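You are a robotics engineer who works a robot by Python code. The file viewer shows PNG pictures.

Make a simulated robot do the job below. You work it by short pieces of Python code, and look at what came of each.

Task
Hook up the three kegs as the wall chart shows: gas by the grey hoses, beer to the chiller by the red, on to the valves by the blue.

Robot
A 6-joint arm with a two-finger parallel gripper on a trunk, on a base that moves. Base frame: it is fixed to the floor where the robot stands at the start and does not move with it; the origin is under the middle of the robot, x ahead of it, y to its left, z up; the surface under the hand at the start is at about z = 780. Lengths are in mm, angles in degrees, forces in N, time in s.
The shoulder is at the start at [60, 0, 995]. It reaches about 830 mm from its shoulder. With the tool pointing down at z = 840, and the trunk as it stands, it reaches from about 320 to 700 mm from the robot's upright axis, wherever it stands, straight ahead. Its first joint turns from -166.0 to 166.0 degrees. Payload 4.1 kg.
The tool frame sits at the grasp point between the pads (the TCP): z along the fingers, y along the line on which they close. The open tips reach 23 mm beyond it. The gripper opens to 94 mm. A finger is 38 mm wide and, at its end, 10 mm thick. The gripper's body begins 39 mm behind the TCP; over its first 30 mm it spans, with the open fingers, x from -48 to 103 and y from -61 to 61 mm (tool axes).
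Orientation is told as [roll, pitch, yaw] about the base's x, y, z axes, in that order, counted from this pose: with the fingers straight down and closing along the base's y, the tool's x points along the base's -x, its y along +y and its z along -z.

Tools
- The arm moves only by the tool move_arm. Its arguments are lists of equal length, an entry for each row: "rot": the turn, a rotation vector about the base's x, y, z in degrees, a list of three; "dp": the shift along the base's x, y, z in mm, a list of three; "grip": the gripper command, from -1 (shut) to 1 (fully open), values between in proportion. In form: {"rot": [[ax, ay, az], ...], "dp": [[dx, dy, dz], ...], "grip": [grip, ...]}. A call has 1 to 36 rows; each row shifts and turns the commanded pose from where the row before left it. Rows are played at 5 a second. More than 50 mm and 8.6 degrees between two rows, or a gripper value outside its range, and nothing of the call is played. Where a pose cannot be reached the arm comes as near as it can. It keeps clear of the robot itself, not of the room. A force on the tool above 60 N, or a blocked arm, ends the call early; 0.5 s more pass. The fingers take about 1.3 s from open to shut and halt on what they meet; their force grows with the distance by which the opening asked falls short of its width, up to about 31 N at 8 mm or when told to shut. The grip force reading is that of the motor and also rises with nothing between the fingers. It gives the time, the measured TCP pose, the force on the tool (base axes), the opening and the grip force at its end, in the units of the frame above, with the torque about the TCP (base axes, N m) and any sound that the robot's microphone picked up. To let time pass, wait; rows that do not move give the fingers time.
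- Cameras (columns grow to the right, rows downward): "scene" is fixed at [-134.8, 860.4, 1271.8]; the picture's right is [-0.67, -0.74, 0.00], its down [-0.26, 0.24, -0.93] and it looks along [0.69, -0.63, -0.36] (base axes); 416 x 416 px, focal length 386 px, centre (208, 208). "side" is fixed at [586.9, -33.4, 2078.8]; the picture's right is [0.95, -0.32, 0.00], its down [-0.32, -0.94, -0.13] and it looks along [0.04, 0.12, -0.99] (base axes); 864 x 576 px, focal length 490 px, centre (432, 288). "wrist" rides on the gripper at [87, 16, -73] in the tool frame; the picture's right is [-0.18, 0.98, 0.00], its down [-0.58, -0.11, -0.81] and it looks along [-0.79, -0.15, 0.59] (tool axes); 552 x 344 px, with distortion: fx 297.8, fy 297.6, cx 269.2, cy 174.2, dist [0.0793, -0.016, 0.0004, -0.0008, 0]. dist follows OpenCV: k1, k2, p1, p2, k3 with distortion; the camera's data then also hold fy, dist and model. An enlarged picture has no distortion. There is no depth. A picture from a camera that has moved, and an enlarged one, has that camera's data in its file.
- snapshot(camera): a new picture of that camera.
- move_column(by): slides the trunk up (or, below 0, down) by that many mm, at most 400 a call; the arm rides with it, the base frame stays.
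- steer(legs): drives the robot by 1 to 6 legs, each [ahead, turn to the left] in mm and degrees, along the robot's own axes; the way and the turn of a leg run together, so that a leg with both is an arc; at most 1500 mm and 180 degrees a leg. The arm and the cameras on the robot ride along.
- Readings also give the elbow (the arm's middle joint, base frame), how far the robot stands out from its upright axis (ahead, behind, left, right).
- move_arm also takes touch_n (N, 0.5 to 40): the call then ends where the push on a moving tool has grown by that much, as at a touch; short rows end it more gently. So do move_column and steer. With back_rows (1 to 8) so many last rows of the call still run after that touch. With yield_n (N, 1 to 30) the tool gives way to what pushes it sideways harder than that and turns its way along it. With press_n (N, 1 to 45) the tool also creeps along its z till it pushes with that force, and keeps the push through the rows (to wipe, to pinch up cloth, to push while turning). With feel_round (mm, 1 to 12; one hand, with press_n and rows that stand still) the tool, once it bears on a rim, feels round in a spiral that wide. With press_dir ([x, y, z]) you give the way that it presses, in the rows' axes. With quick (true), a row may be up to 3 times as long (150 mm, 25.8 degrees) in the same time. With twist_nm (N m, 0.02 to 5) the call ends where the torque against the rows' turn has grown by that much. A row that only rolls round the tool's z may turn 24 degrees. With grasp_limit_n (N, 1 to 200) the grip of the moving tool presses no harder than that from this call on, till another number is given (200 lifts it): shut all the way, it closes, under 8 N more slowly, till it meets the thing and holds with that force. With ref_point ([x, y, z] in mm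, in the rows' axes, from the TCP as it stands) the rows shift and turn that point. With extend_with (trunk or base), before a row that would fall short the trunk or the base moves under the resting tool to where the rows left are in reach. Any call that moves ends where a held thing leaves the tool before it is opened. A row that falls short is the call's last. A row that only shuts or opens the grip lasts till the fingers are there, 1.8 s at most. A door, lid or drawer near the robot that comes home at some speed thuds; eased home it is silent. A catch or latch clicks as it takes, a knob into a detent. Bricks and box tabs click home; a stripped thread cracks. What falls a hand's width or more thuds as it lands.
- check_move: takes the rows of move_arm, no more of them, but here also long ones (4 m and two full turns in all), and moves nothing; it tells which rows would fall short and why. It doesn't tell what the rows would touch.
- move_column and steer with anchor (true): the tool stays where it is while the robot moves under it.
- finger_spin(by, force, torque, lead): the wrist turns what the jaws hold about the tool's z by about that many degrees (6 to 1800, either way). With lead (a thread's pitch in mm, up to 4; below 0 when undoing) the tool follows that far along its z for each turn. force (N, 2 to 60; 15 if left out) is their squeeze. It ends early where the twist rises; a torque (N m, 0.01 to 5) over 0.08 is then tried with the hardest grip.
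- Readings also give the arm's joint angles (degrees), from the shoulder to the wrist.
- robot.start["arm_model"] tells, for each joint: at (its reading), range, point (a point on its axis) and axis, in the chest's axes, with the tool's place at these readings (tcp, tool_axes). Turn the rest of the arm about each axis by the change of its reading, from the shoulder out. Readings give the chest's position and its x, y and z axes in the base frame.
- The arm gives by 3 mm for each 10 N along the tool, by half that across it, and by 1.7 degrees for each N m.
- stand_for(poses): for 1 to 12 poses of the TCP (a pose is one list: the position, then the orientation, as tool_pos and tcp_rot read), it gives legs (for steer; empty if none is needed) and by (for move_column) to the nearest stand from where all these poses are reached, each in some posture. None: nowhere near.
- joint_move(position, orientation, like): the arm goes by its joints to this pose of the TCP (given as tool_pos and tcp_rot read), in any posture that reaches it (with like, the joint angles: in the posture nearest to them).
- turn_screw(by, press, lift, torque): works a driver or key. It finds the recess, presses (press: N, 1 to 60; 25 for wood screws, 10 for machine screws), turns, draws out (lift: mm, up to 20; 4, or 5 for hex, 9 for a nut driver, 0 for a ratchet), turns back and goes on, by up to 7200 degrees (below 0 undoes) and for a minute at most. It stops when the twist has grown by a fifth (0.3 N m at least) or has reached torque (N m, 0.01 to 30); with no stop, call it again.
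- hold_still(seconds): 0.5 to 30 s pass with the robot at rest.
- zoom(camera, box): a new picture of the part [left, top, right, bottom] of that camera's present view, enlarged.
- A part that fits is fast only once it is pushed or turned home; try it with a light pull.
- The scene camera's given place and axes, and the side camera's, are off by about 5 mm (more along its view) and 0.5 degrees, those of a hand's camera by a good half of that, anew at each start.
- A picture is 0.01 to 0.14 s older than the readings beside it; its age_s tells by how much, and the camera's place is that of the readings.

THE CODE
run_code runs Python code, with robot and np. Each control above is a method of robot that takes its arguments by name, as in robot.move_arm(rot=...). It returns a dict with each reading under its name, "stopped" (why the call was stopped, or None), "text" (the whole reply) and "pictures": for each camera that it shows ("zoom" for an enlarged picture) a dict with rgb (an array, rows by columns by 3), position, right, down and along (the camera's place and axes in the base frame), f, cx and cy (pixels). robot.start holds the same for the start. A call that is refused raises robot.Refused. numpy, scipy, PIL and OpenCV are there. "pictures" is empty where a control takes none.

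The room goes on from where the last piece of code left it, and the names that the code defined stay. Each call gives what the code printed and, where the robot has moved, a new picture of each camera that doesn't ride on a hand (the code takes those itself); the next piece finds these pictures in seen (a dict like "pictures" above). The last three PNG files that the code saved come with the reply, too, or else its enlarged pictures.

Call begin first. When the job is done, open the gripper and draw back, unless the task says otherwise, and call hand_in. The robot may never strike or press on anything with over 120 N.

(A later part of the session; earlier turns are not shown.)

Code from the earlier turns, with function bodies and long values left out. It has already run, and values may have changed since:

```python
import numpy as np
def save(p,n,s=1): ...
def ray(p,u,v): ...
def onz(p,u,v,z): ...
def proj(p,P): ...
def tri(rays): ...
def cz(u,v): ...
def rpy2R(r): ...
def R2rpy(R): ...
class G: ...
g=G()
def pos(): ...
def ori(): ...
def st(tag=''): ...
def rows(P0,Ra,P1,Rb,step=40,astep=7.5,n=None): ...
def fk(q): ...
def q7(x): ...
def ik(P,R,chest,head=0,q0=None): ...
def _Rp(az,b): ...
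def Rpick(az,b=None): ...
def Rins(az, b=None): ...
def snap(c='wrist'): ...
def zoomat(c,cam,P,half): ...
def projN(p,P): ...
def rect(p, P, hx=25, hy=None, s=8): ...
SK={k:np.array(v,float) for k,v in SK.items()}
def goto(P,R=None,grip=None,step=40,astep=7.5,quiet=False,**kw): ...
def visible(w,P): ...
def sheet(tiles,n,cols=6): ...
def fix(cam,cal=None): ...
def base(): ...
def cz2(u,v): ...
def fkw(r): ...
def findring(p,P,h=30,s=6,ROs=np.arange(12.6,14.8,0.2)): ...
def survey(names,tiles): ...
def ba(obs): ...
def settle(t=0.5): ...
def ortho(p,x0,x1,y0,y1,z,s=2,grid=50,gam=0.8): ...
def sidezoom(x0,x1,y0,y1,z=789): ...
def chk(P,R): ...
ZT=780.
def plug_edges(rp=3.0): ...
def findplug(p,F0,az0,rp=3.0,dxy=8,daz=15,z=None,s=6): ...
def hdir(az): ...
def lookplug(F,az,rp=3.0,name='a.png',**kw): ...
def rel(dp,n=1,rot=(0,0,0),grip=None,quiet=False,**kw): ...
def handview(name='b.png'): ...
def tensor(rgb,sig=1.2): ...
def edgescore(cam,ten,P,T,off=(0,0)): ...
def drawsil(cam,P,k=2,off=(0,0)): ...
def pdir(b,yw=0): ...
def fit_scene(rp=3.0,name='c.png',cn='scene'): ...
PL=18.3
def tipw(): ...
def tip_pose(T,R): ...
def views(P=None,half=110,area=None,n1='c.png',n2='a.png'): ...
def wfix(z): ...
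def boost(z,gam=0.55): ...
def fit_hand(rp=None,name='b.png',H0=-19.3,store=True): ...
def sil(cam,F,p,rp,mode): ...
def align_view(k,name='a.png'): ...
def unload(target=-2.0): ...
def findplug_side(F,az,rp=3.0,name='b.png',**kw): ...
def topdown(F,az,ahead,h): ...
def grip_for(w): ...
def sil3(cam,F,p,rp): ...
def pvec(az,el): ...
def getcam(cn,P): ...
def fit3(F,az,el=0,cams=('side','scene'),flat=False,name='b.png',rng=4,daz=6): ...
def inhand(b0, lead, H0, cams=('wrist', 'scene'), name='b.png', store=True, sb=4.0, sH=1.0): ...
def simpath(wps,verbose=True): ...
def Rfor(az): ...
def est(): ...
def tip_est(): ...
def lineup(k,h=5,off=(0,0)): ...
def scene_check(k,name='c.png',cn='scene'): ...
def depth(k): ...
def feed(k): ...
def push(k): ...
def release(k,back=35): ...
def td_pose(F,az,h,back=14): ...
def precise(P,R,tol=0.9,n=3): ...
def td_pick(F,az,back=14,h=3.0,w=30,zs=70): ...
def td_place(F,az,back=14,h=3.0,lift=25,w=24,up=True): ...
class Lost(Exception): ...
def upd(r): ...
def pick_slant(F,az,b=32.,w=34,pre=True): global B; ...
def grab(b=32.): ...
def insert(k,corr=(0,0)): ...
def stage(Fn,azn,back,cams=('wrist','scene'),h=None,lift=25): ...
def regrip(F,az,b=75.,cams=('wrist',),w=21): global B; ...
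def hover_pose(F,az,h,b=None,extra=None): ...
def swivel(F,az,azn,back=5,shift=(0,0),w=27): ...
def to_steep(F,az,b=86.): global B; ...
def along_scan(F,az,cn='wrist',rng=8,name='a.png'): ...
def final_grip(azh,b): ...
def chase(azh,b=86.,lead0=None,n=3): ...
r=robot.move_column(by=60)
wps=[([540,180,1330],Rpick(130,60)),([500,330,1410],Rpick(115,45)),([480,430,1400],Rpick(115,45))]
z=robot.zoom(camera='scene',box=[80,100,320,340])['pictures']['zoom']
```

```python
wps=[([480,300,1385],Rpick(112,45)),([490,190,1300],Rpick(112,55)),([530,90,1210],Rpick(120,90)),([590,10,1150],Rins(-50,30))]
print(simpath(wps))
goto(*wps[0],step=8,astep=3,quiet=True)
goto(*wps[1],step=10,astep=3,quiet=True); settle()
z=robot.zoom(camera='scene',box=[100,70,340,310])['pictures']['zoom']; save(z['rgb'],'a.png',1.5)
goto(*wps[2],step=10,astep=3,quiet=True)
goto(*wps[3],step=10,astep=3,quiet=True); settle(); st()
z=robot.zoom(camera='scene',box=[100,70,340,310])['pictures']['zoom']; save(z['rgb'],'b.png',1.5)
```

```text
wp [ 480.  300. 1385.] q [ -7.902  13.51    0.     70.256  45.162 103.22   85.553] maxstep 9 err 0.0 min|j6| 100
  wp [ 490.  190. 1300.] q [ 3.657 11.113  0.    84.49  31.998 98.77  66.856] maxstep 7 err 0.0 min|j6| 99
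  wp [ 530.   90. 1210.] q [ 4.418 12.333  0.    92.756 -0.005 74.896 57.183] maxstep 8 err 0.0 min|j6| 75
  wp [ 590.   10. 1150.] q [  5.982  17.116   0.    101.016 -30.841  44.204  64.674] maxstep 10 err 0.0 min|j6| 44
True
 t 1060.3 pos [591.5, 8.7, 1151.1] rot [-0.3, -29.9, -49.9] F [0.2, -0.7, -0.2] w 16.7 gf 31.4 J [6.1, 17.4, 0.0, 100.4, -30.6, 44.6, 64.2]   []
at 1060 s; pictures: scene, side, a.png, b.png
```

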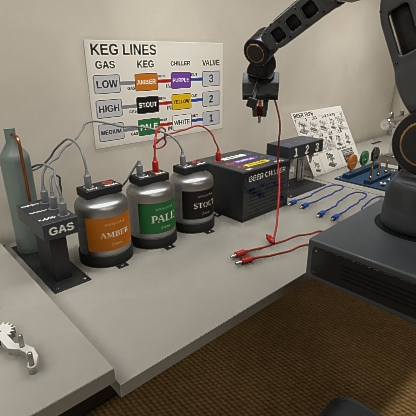

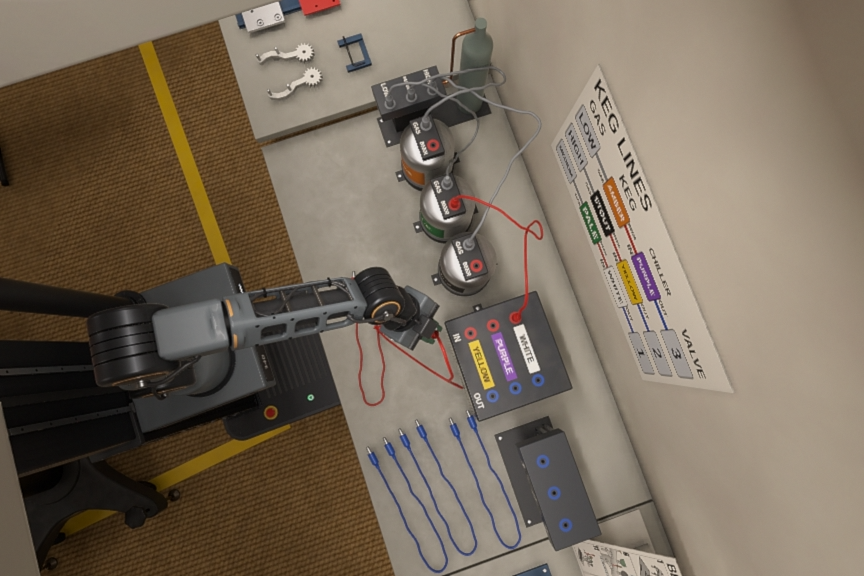

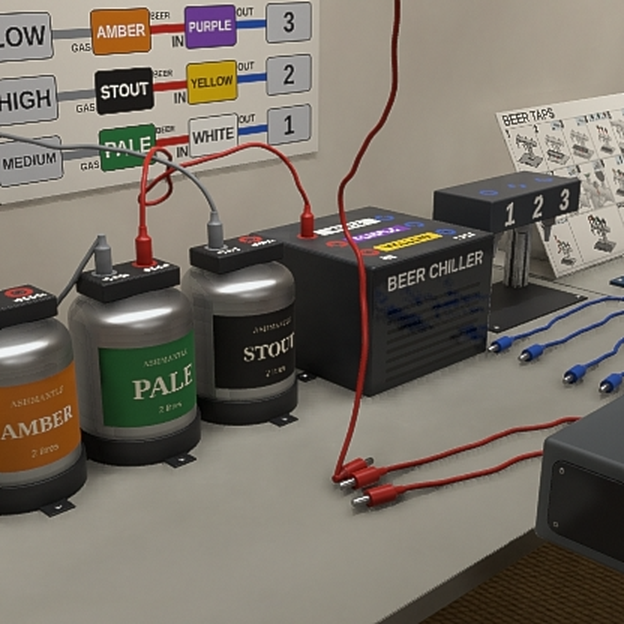

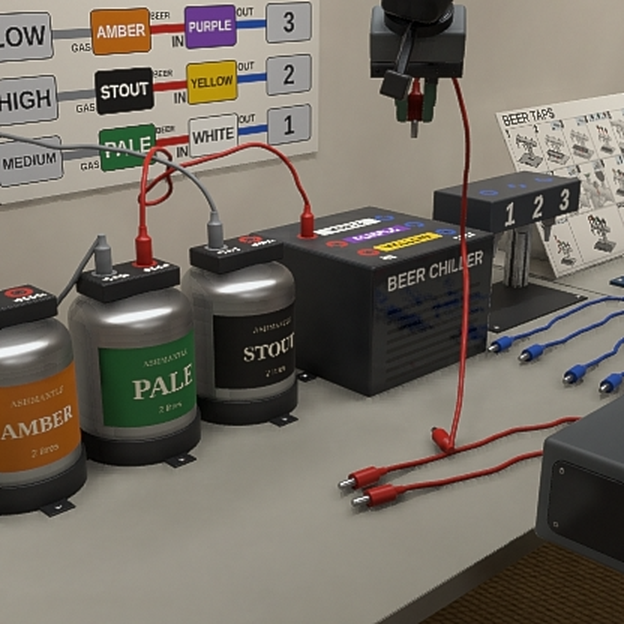

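```python
R=Rfor(-20)
wps=[([690,-10,1130],Rins(-35,37)),tip_pose(SK['Pi']+[0,0,70],R),tip_pose(SK['Pi']+[0,0,25],R),tip_pose(SK['Pi']+[0,0,-19],R)]
print(simpath(wps))
goto(*wps[0],step=10,astep=3,quiet=True)
goto(*wps[1],step=10,astep=3,quiet=True); settle(); st()
x=inhand(34,31.5,-19.5)
z=robot.zoom(camera='scene',box=[170,90,350,270])['pictures']['zoom']; save(z['rgb'],'a.png',1.5)
```

```text
wp [ 690.  -10. 1130.] q [  8.353  31.695   0.     84.769 -30.771  33.84   49.533] maxstep 8 err 0.0 min|j6| 34
  wp [ 721.708  -18.425 1067.495] q [ 11.575  40.477   0.     81.693 -17.106  21.509  23.878] maxstep 15 err 0.0 min|j6| 22
  wp [ 721.708  -18.425 1022.495] q [ 11.575  44.685   0.     82.795 -22.309  16.504  29.375] maxstep 3 err 0.0 min|j6| 17
  wp [721.708 -18.425 978.495] q [ 11.575  49.424   0.     82.748 -30.435  12.291  37.758] maxstep 5 err 0.0 min|j6| 12
True
 t 1065.6 pos [724.4, -17.8, 1066.9] rot [-0.2, -37.4, -20.3] F [0.3, 0.0, 0.0] w 16.7 gf 31.3 J [11.4, 41.0, 0.0, 80.8, -17.5, 22.2, 24.6]   []
inhand [30.11, -0.15, -19.32, 43.2, -0.34, -0.15, -0.71] 0.7 tip_t [15.428 -0.358 47.44 ]
at 1066 s; pictures: scene, side, b.png, a.png
```

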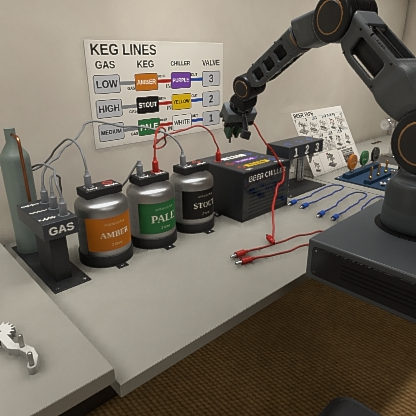

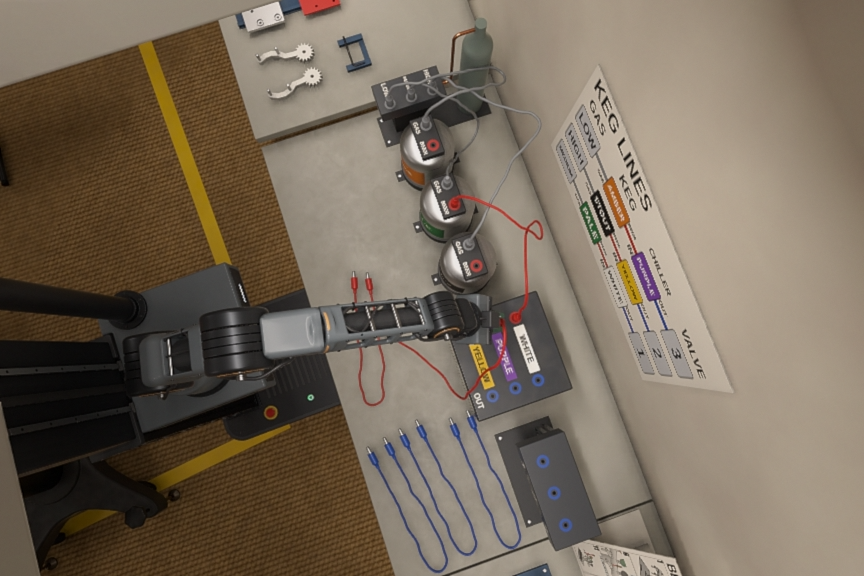

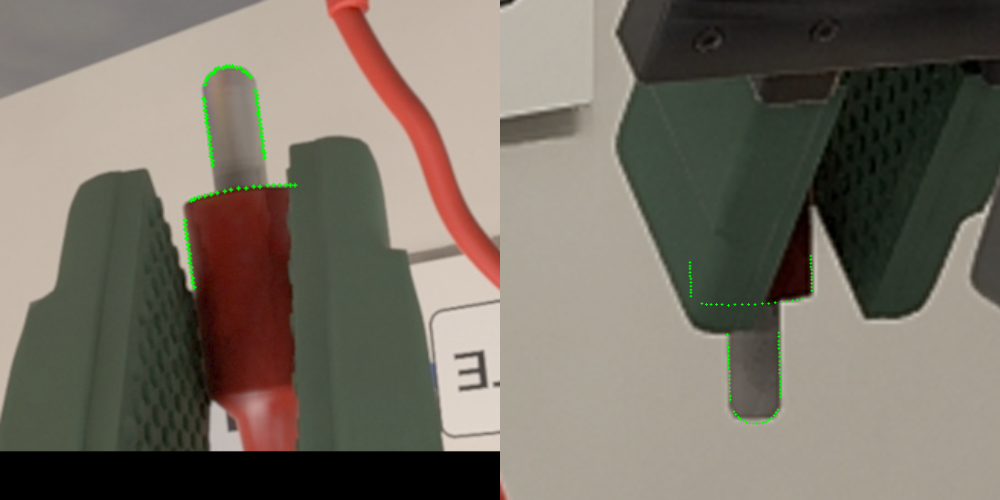

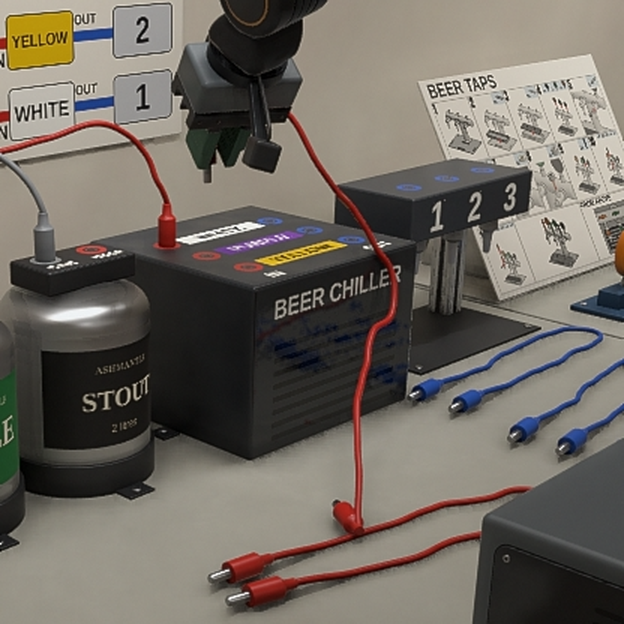

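```python
R=Rfor(5)
print(simpath([tip_pose(SK['Pi']+[0,0,60],R),tip_pose(SK['Pi']+[0,0,-19],R)]))
goto(*tip_pose(SK['Pi']+[0,0,60],R),step=10,astep=2,quiet=True); settle(); st()
x=inhand(41,30.0,-19.5,sb=5,sH=1.5)
p=g.pt; print('margin',g.Ft@p-(19*p[0]+23*p[2]), PL)
```

```text
wp [ 720.089  -27.783 1055.145] q [ 18.174  41.414   0.     84.537  49.652  19.59  -63.83 ] maxstep 34 err 0.0 min|j6| 16
  wp [720.089 -27.783 976.145] q [ 18.175  49.928   0.     84.632  73.925  15.421 -89.23 ] maxstep 14 err 0.0 min|j6| 15
True
 t 1069.4 pos [718.8, -25.7, 1057.4] rot [-0.1, -43.2, 5.2] F [-0.1, -0.1, -0.9] w 16.7 gf 31.3 J [18.0, 41.2, 0.0, 84.9, 49.4, 19.3, -63.8]   []
inhand [27.41, -0.06, -19.57, 42.2, -0.11, -0.58, 0.19] 0.71 tip_t [15.749 -0.127 46.864]
margin -2.8051297602112832 18.3
at 1069 s; pictures: scene, side, b.png
```

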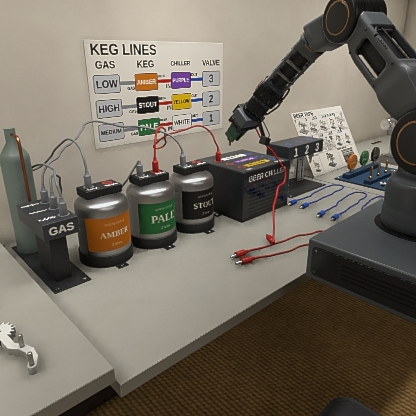

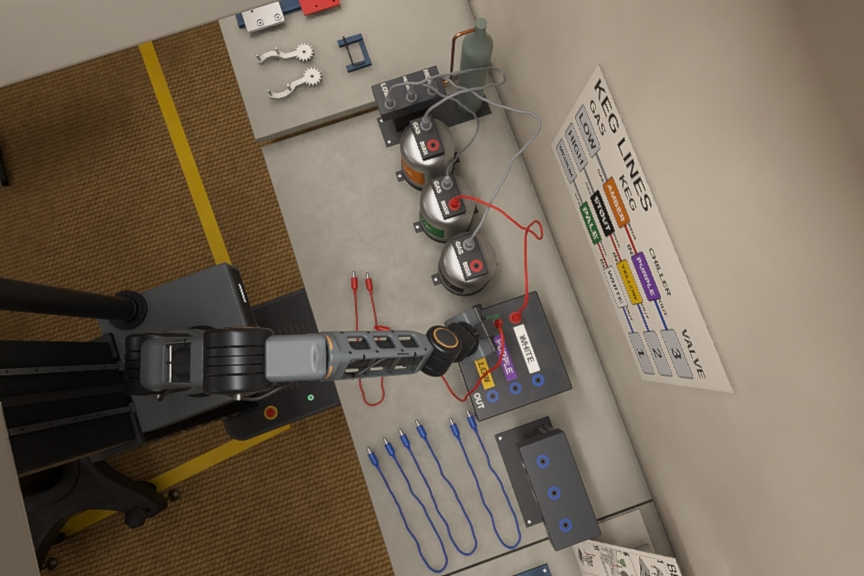

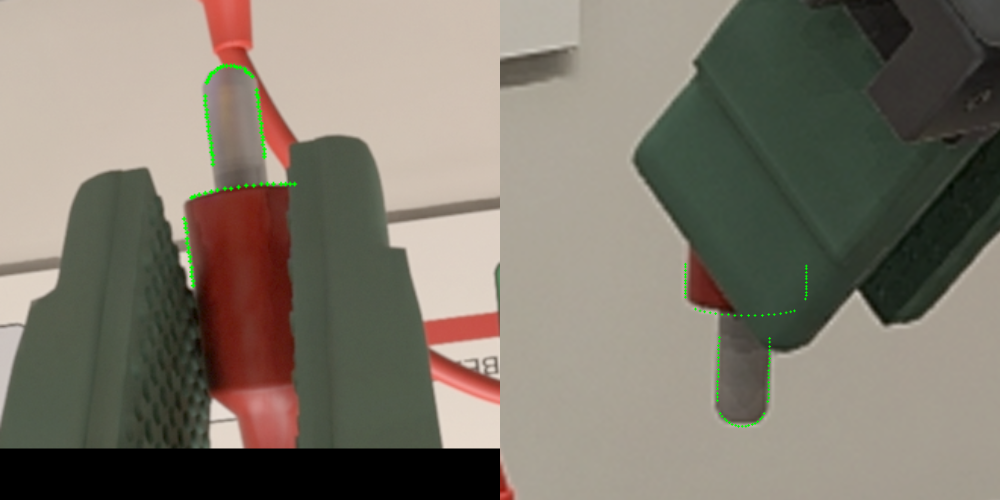

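```python
R=Rfor(5)
goto(*tip_pose(SK['Pi']+[0,0,14],R),step=8,astep=2,touch_n=3,quiet=True); settle()
lineup('Pi'); align_view('Pi'); e=scene_check('Pi'); st()
```

```text
lineup err [ 0.751  1.488 -7.369]
  lineup err [-0.363  0.378  0.154]
ring [741.519 -25.751 950.   ] 0.76 13.6 by size [737.054 -25.601 951.501] known [741.244 -26.025 950.   ] tip [741.607 -26.403 954.846]
scene: socket minus tip (right,down) mm [ 1.001 -0.269] ring 0.5 pin 0.81
 t 1073.9 pos [722.3, -27.2, 1000.3] rot [0.1, -42.5, 5.0] F [0.0, -0.4, 0.6] w 16.7 gf 31.2 J [18.0, 47.7, 0.0, 83.7, 61.1, 16.5, -76.2]   []
at 1074 s; pictures: scene, side, a.png, c.png
```

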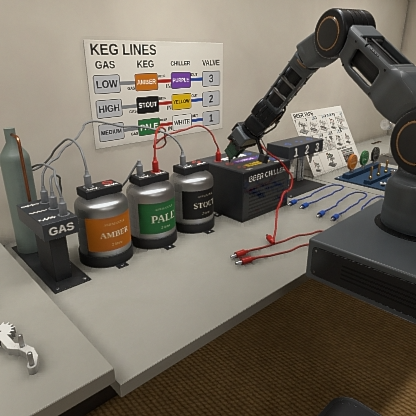

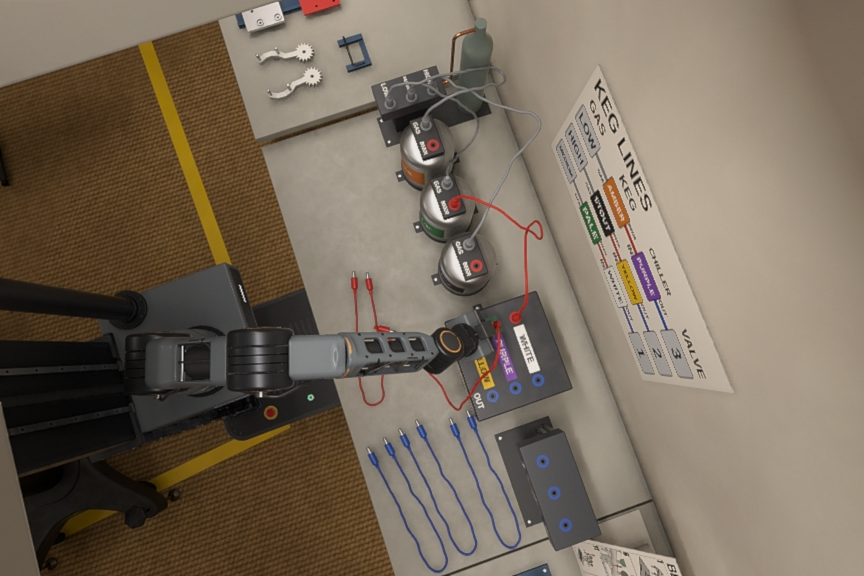

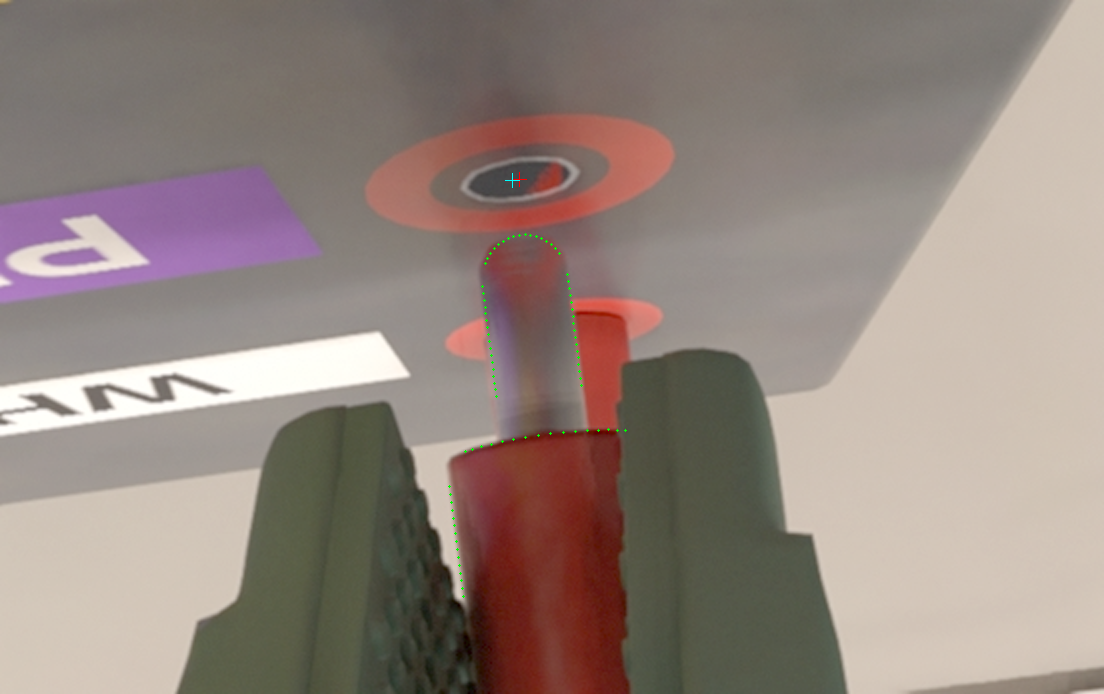

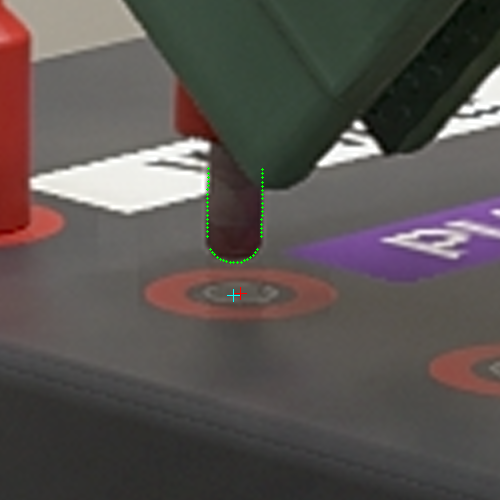

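```python
def insert_part(k,corr=(0,0),dmax=13.5):
    rel([corr[0],corr[1],0],quiet=True)
    d=depth(k); rel([0,0,-(2.5-d)],n=8,touch_n=4,quiet=True); settle()
    print('entry',round(depth(k),1),g.r['wrist_force'])
    for i in range(14):
        f=np.array(g.r['wrist_force']); lat=np.clip(f[:2]*0.15,-.7,.7)*(np.abs(f[:2])>1.3)
        dz=-1.7
        if np.hypot(*f[:2])>4.5: dz=-0.3
        r=rel([lat[0],lat[1],dz],n=2,quiet=True); r2=settle(0.5); d=depth(k)
        print('   d',round(d,1),r2['wrist_force'],end=';')
        fz=r2['wrist_force'][2]
        if r['stopped'] or fz>8 or d>dmax or (d<4 and fz>6): break
    print(); return d
d=insert_part('Pi',(-1.3,0.5))
save(getcam('scene',SK['Pi']+[0,0,10])['rgb'],'a.png',1.5)
save(boost(zoomat('wrist',snap(),SK['Pi']+[0,0,8],70))['rgb'],'b.png',1.2)
```

```text
entry 3.4 [-1.3, -1.4, 1.8]
   d 5.8 [-1.0, -0.8, 0.3];   d 5.6 [-1.0, -1.4, 1.3];   d 6.8 [-3.5, -0.8, 3.6];   d 6.9 [-3.0, -0.9, 4.6];   d 9.5 [0.4, 0.3, 2.9];   d 11.3 [-1.7, -1.4, 3.0];   d 12.2 [-1.4, -1.3, 3.2];   d 12.5 [0.4, -0.9, 5.1];   d 12.6 [0.9, -2.1, 6.9];   d 13.9 [-0.8, -0.1, 7.7];
at 1089 s; pictures: scene, side, a.png, b.png
```

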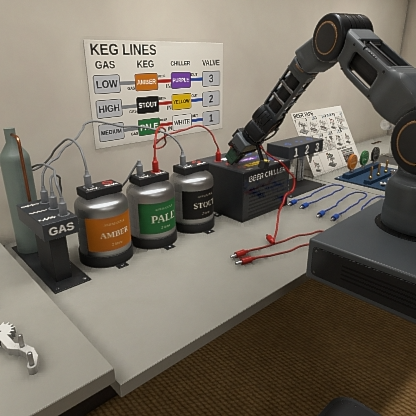

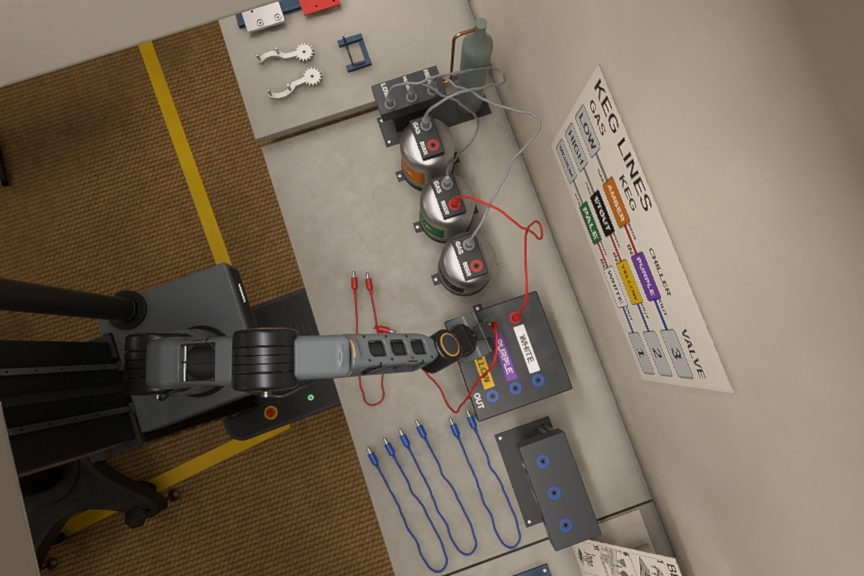

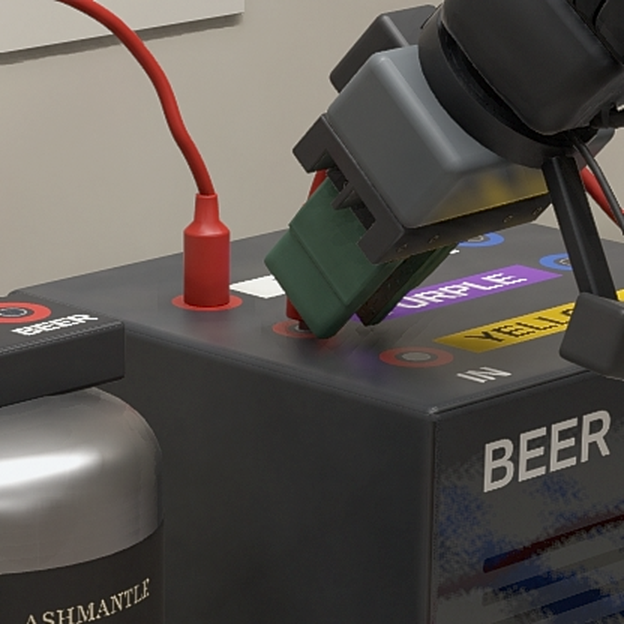

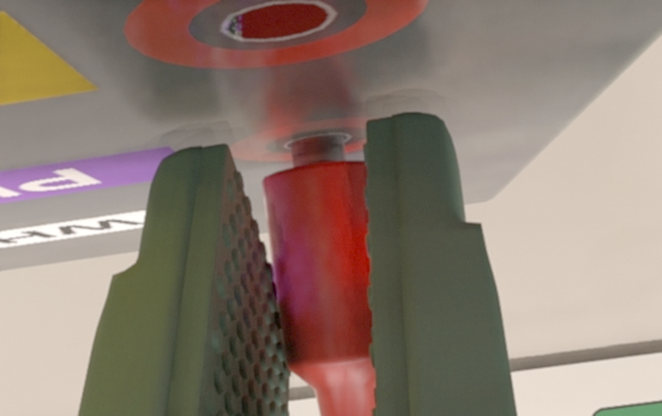

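```python
def regrip_up(up=7,fwd=3):
    unload(1.0)
    T0=tip_est()
    rel([0,0,0],grip=grip_for(22),quiet=True); settle(0.6)
    R=ori(); h=R[:,2].copy(); h[2]=0; h/=np.linalg.norm(h)
    rel(fwd*h+[0,0,up],n=4,quiet=True); settle(0.5)
    rel([0,0,0],grip=-1,quiet=True); settle(); st('regripped')
    Pe,Re=est(); g.pt=Re.T@np.array([0,0,-1.]); g.Ft=Re.T@(T0-Pe)-PL*g.pt
regrip_up()
save(boost(zoomat('wrist',snap(),SK['Pi']+[0,0,8],70))['rgb'],'a.png',1.2)
ok=push('Pi')
save(boost(zoomat('wrist',snap(),SK['Pi']+[0,0,8],70))['rgb'],'b.png',1.2)
```

```text
pull [0.1, -0.2, 0.3] tip [740.008 -25.332 935.906]
regripped t 1097.8 pos [724.5, -26.4, 988.7] rot [0.6, -42.2, 4.7] F [-0.2, 0.5, 1.0] w 16.5 gf 31.3 J [18.0, 49.2, 0.0, 83.0, 62.7, 16.3, -77.7]   []
   d 13.5 [0.5, -0.1, 3.4];   d 14.0 [1.1, 1.4, 5.6];   d 13.7 [0.7, -0.9, 8.9];   d 14.2 [0.2, -1.1, 11.8];   d 15.2 [0.1, -1.0, 13.6];   d 14.7 [0.5, -0.9, 13.8];  !! heard: snap
   d 19.5 [0.9, -1.3, 11.6];   d 19.4 [0.5, -0.8, 11.7];   d 19.4 [1.4, 0.0, 15.2];
snap True depth 19.4
at 1108 s; pictures: scene, side, a.png, b.png
```

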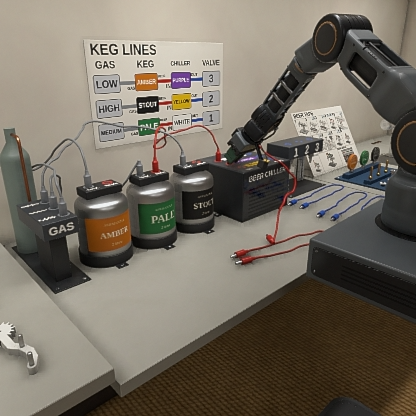

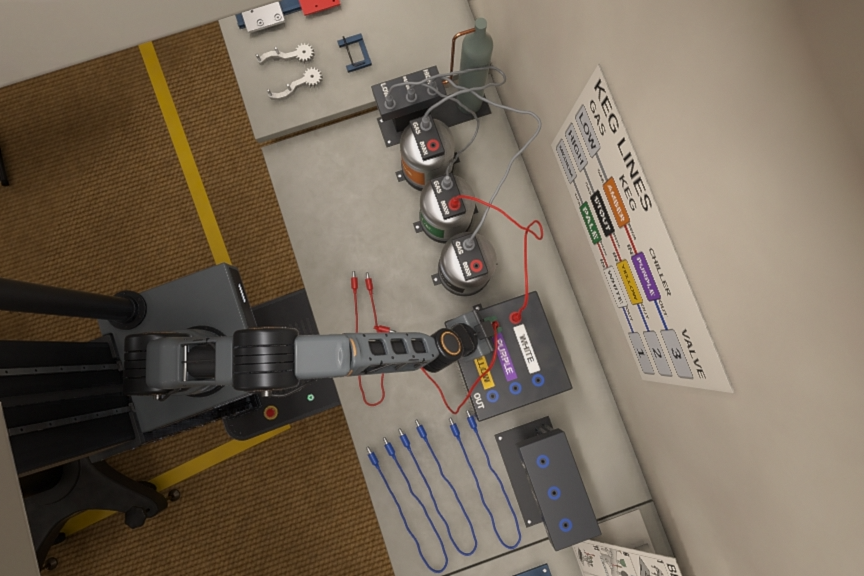

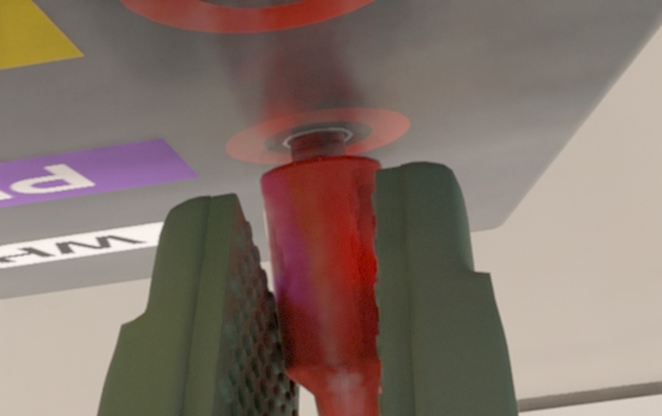

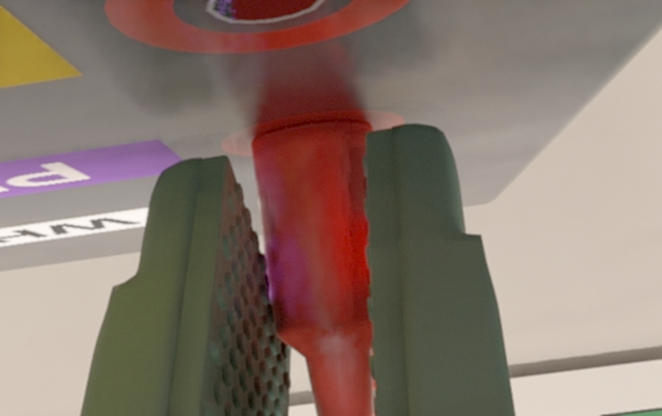

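```python
release('Pi')
wps=[([640,20,1080],Rins(-10,35)),([560,250,1100],Rins(0,5))]
for w in wps: goto(*w,step=20,astep=5,quiet=True)
settle(); st()
im=ortho(sidezoom(380,800,-260,280),380,800,-260,280,789,2.0,50); save(im,'a.png')
z=robot.zoom(camera='scene',box=[180,110,350,280])['pictures']['zoom']; save(z['rgb'],'b.png',1.5)
```

```text
pull [1.9, -1.8, -2.0] tip [740.032 -26.408 930.753]
depth under pull 19.7
released t 1118.6 pos [676.0, -32.5, 1006.8] rot [0.9, -42.3, 4.4] F [0.3, -0.4, 0.5] w 31.6 gf 0.1 J [20.1, 40.6, 0.0, 95.8, 76.9, 16.4, -93.8]   []
 t 1123.5 pos [558.1, 250.8, 1100.6] rot [-0.1, -5.2, -0.5] F [0.1, 0.2, -0.1] w 31.6 gf 0.0 J [-15.7, 24.2, 0.0, 95.6, -2.1, 55.2, 18.9]   []
at 1123 s; pictures: scene, side, a.png, b.png
```

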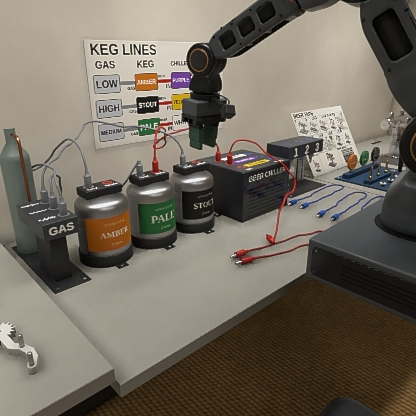

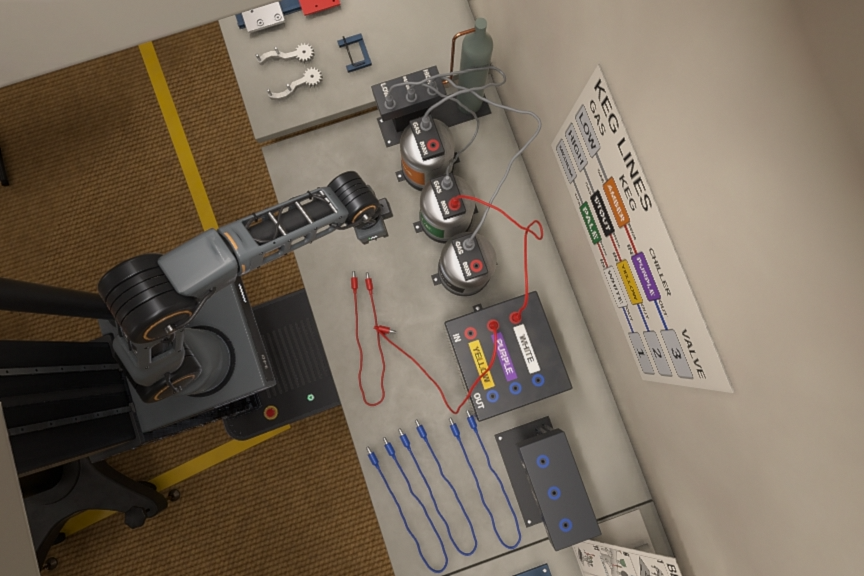

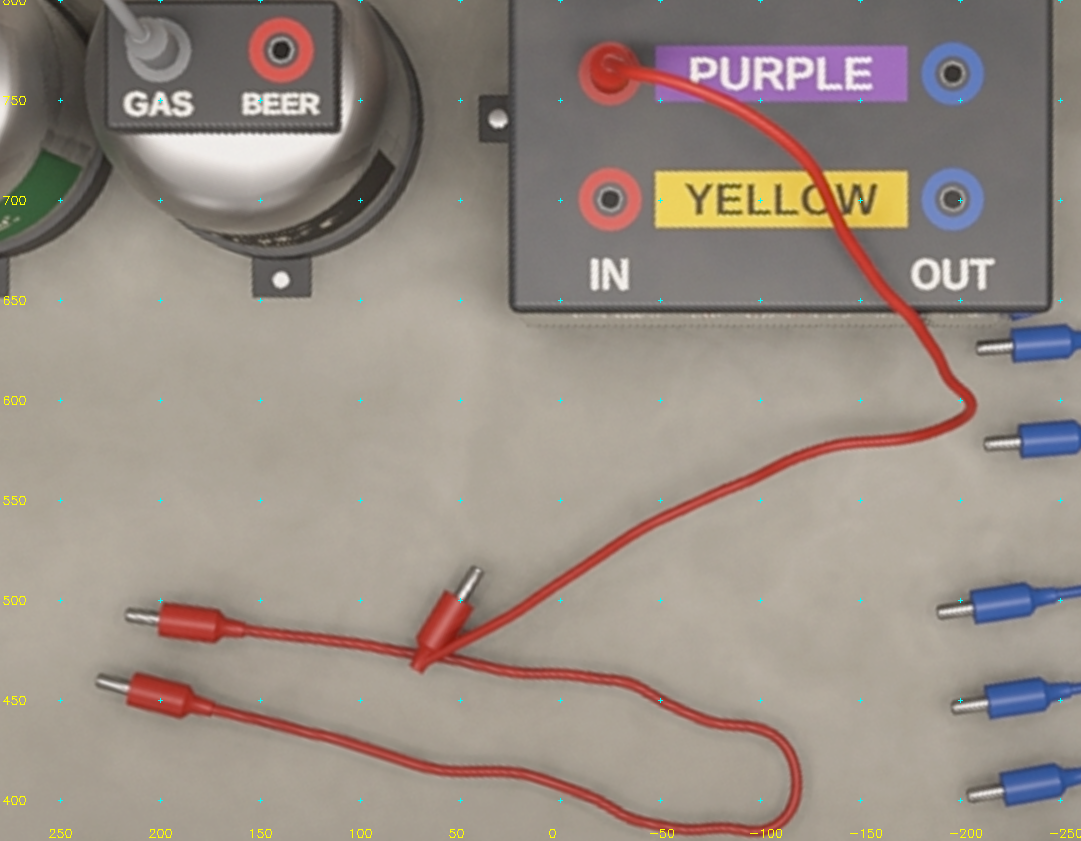

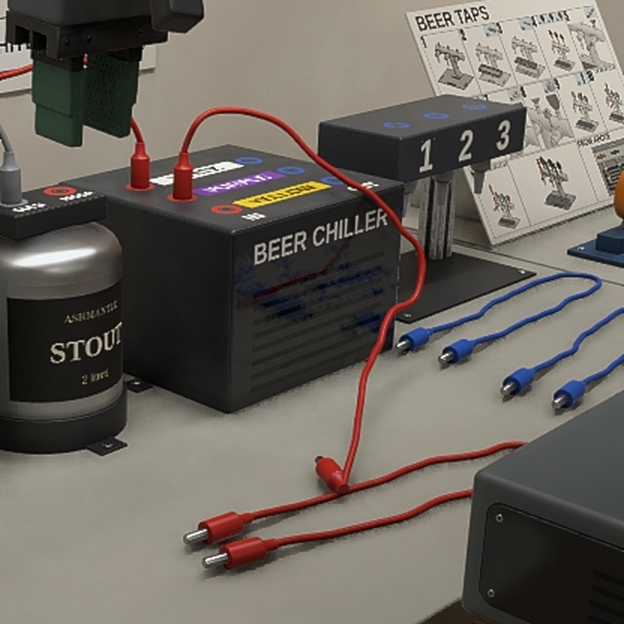

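```python
am=robot.start['arm_model']; print([j['range'] for j in (am['joints'] if 'joints' in am else [])] or am.keys())
F,az,_=fit3([502,51,789],-32,cams=('side',),flat=True,rng=4,daz=5)
for a in (az,az+20,az+180):
    print(simpath([([520,120,1000],Rpick(90 if a<90 else 150,90)),([520,40,900],Rpick(a,90))]))
```

```text
dict_keys(['at', 'range', 'point', 'axis', 'slides', 'tcp', 'tool_axes'])
fit3 [501.736  51.081 789.   ] az -28.6 el 0.0 score 0.74
  wp [ 520.  120. 1000.] q [  0.351  27.441   0.    110.805  -0.01   41.74   91.256] maxstep 7 err 0.0 min|j6| 42
  wp [520.  40. 900.] q [ 15.26   40.998   0.    112.529  21.632  23.888 172.   ] maxstep 7 err 36.2 min|j6| 24
False
  wp [ 520.  120. 1000.] q [  0.351  27.441   0.    110.805  -0.01   41.74   91.256] maxstep 7 err 0.0 min|j6| 42
  wp [520.  40. 900.] q [ 12.327  41.798   0.    108.865   5.401  29.134 172.   ] maxstep 7 err 10.3 min|j6| 29
False
  wp [ 520.  120. 1000.] q [  0.352  27.443   0.    110.801  -0.01   41.742  31.255] maxstep 5 err 0.0 min|j6| 42
  wp [520.  40. 900.] q [ 10.996  41.873   0.    108.554  -0.014  29.558  19.254] maxstep 5 err 0.0 min|j6| 30
True
at 1123 s; pictures: b.png
```

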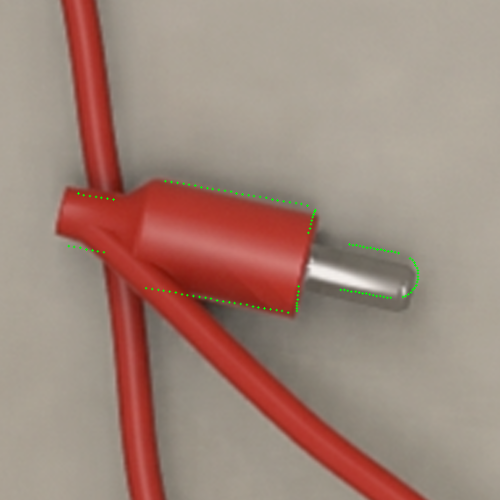

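```python
def tdf_pose(F,az,h,back=14,flip=True):
    P=np.array(F,float)-back*hdir(az); P[2]=ZT+23+h; return P,Rpick(az+(180 if flip else 0),90)
az=-31.; F=np.array([501.5,50.5,789])
goto([520,120,1000],Rpick(150,90),step=25,quiet=True,grip=grip_for(19))
goto(*tdf_pose(F,az,80,-22),step=15,quiet=True); settle()
goto(*tdf_pose(F,az,45,-22),step=10,quiet=True,touch_n=2.5); settle(); st()
F2,az2,el2=fit3(F,az,0,cams=('wrist','scene'),flat=False,rng=3,daz=3)
save(snap(),'a.png',2)
z=robot.zoom(camera='scene',box=[220,170,320,270])['pictures']['zoom']; save(z['rgb'],'c.png',1.5)
```

```text
t 1130.7 pos [520.5, 39.4, 847.6] rot [-0.1, 0.0, -30.9] F [0.4, 0.4, 0.0] w 18.7 gf 0.1 J [11.3, 49.7, 0.0, 106.0, -0.2, 24.4, 21.4]   []
fit3 [501.125  50.311 788.843] az -30.7 el -1.3 score 0.55
at 1131 s; pictures: scene, side, b.png, a.png, c.png
```

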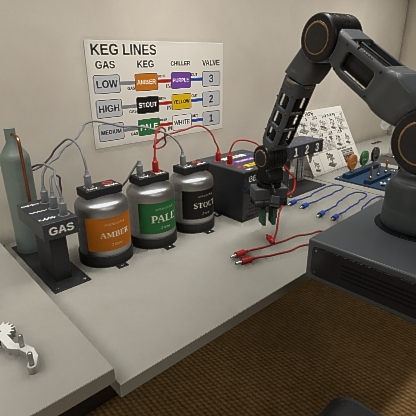

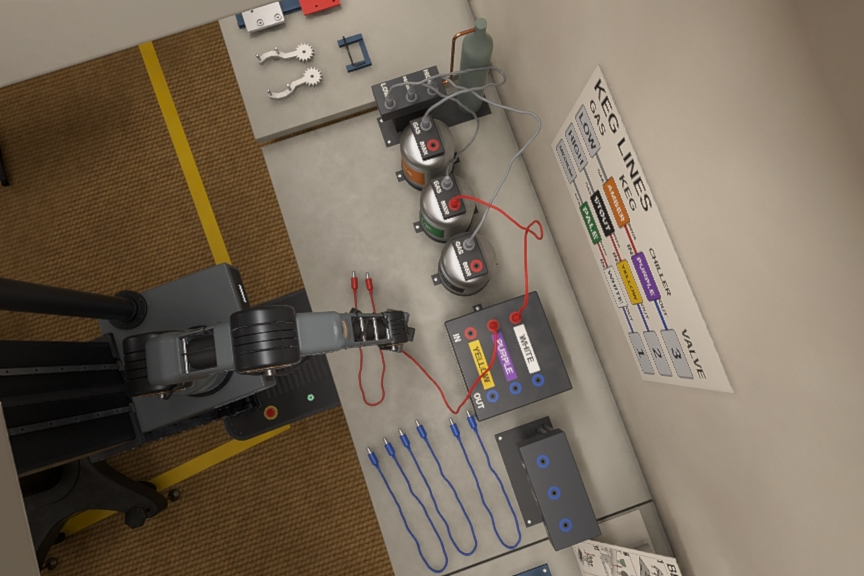

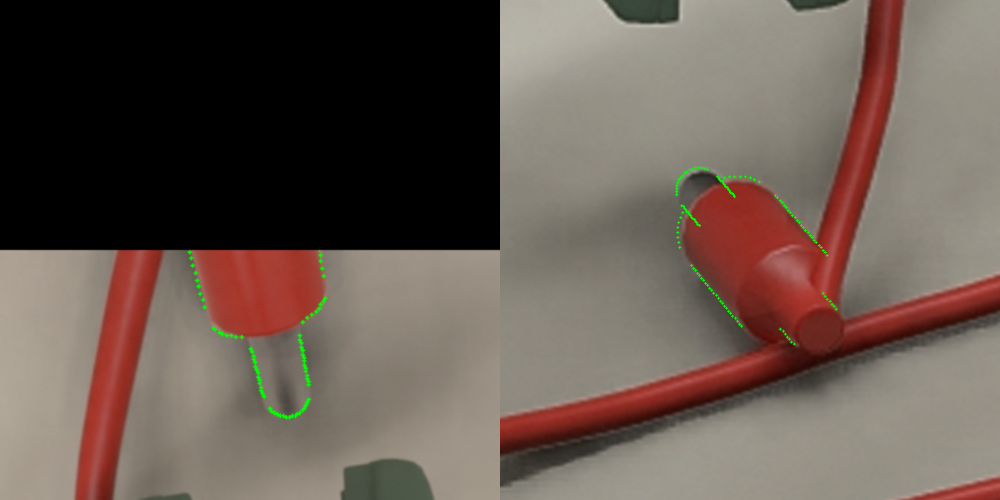

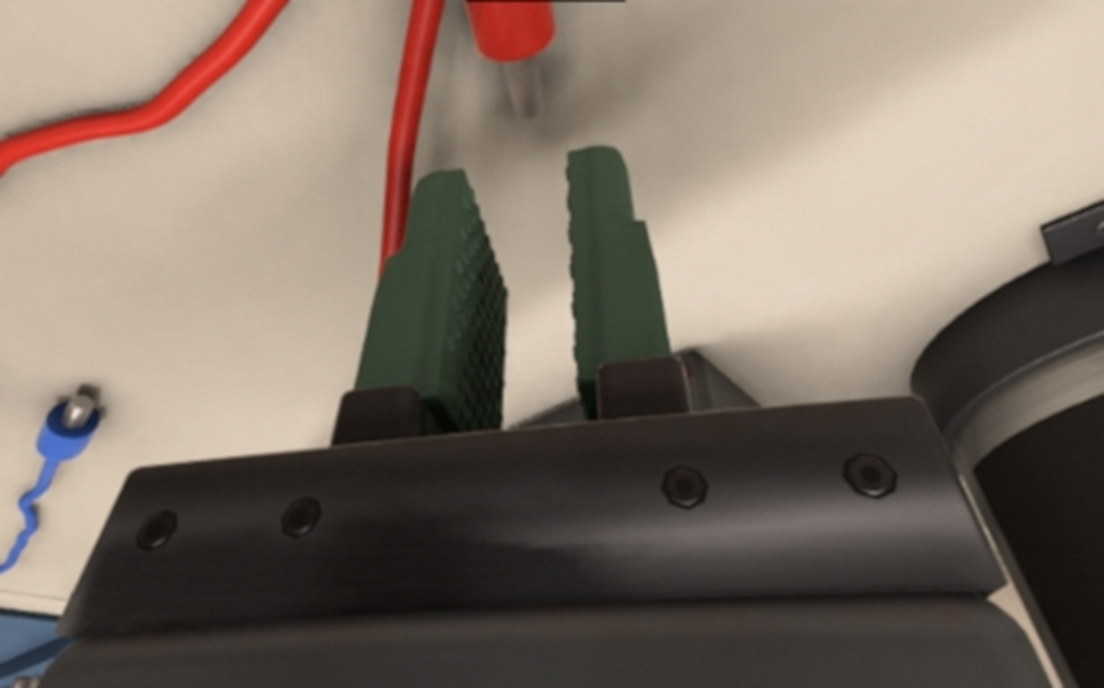

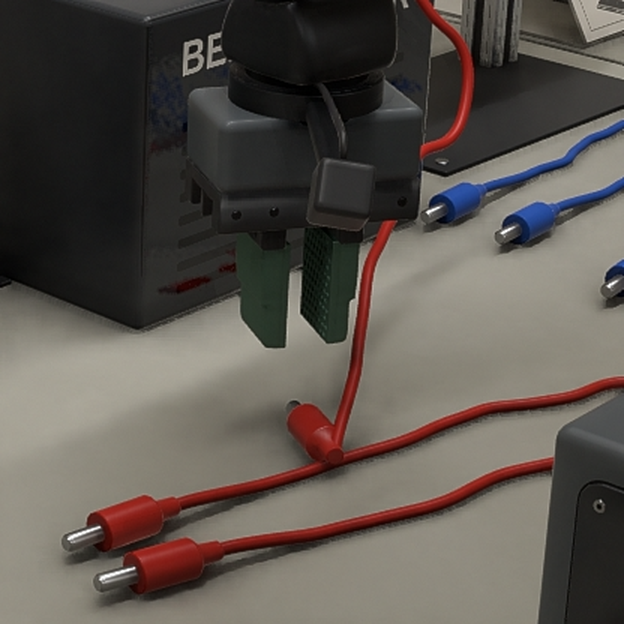

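```python
F=F2.copy(); F[2]=789; az=az2
P,R=tdf_pose(F,az,20,-22); P=P+2.5*hdir(az+90)
goto(P,R,step=8,quiet=True,touch_n=2.5); precise(P,R,1.0,2)
r=rel([0,0,-18.5],n=10,touch_n=2.5,quiet=True); settle(); st()
a=snap()
rel(-2.0*hdir(az+90),quiet=True)
rel([0,0,0],grip=-1,quiet=True); settle(); st('closed')
save(np.hstack([a['rgb'],snap()['rgb']]),'a.png',1.3)
```

```text
t 1135.9 pos [520.8, 41.2, 803.7] rot [-0.1, 0.0, -31.0] F [-0.5, 0.4, -1.1] w 18.7 gf 0.1 J [10.8, 56.9, 0.0, 102.6, -0.2, 20.6, 21.9]   []
closed t 1137.8 pos [519.2, 39.4, 801.8] rot [0.1, 0.1, -30.6] F [0.2, -1.3, 0.3] w 6.7 gf 31.1 J [11.2, 56.8, 0.0, 102.9, 0.5, 20.2, 20.5]   []
at 1138 s; pictures: scene, side, a.png
```

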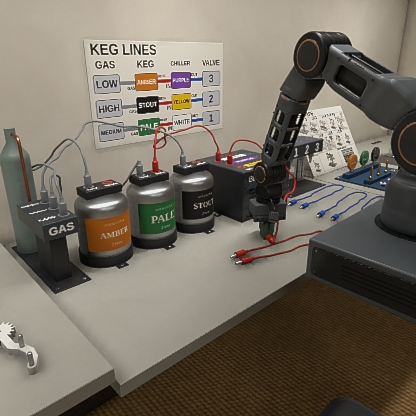

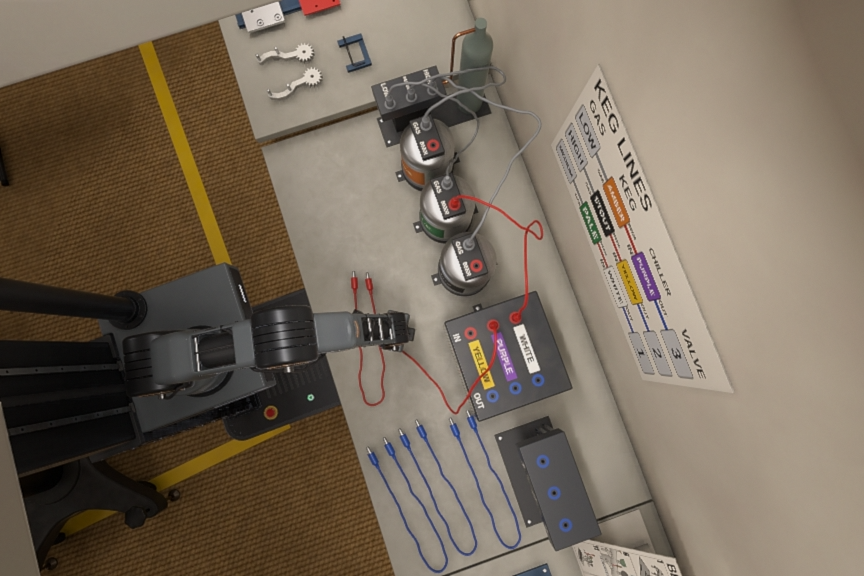

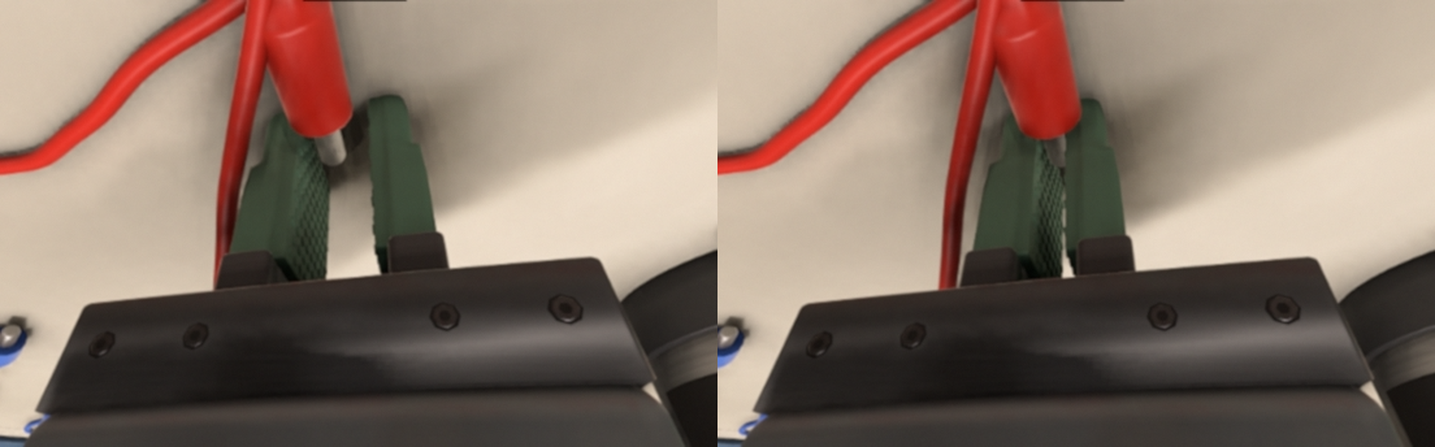

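```python
def swing(J0,a0,J1,a1,h,back,flip,step=8,astep=5):
    n=int(max(2,np.ceil(abs(a1-a0)/astep),np.linalg.norm(np.array(J1)-J0)/step)); ro=[];dp=[]
    pose=lambda J,a: tdf_pose(np.array(J,float)+40*hdir(a),a,h,back,flip)[0]
    prev=pose(J0,a0)
    for i in range(1,n+1):
        P=pose(np.array(J0)+(np.array(J1)-J0)*i/n,a0+(a1-a0)*i/n); ro.append([0,0,(a1-a0)/n]);dp.append((P-prev).tolist());prev=P
    for i in range(0,n,36): upd(robot.move_arm(rot=ro[i:i+36],dp=dp[i:i+36],grip=[-1]*len(ro[i:i+36])))
    settle()
J0=F-40*hdir(az)
rel([0,0,15],n=5,quiet=True); settle()
swing(J0,az,J0+[15,0,0],35,15,-22,True); st()
swing(J0+[15,0,0],35,[555,95,789],100,15,-22,True); st()
a=snap()
swing(np.array([555,95,789.]),100,[555,300,789],108,15,-22,True); st()
save(np.hstack([a['rgb'],snap()['rgb']]),'a.png',1.3)
z=robot.zoom(camera='scene',box=[130,110,330,310])['pictures']['zoom']; save(z['rgb'],'b.png',1.8)
```

```text
t 1143.3 pos [531.9, 105.7, 818.0] rot [0.0, 0.1, 35.2] F [0.0, -0.6, 0.5] w 6.7 gf 31.3 J [2.2, 54.9, 0.0, 102.6, -0.2, 22.6, -35.6]   []
 t 1147.0 pos [542.9, 157.1, 820.2] rot [0.0, 0.2, 100.3] F [0.5, 0.4, -0.5] w 6.7 gf 31.0 J [-4.3, 56.1, 0.0, 99.3, -0.5, 24.6, -93.9]   []
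 t 1153.0 pos [534.9, 358.9, 818.7] rot [0.0, 0.1, 108.3] F [0.0, 0.3, -0.9] w 6.7 gf 31.2 J [-27.7, 61.9, 0.0, 84.9, -0.1, 33.4, -78.9]   []
at 1153 s; pictures: scene, side, a.png, b.png
```

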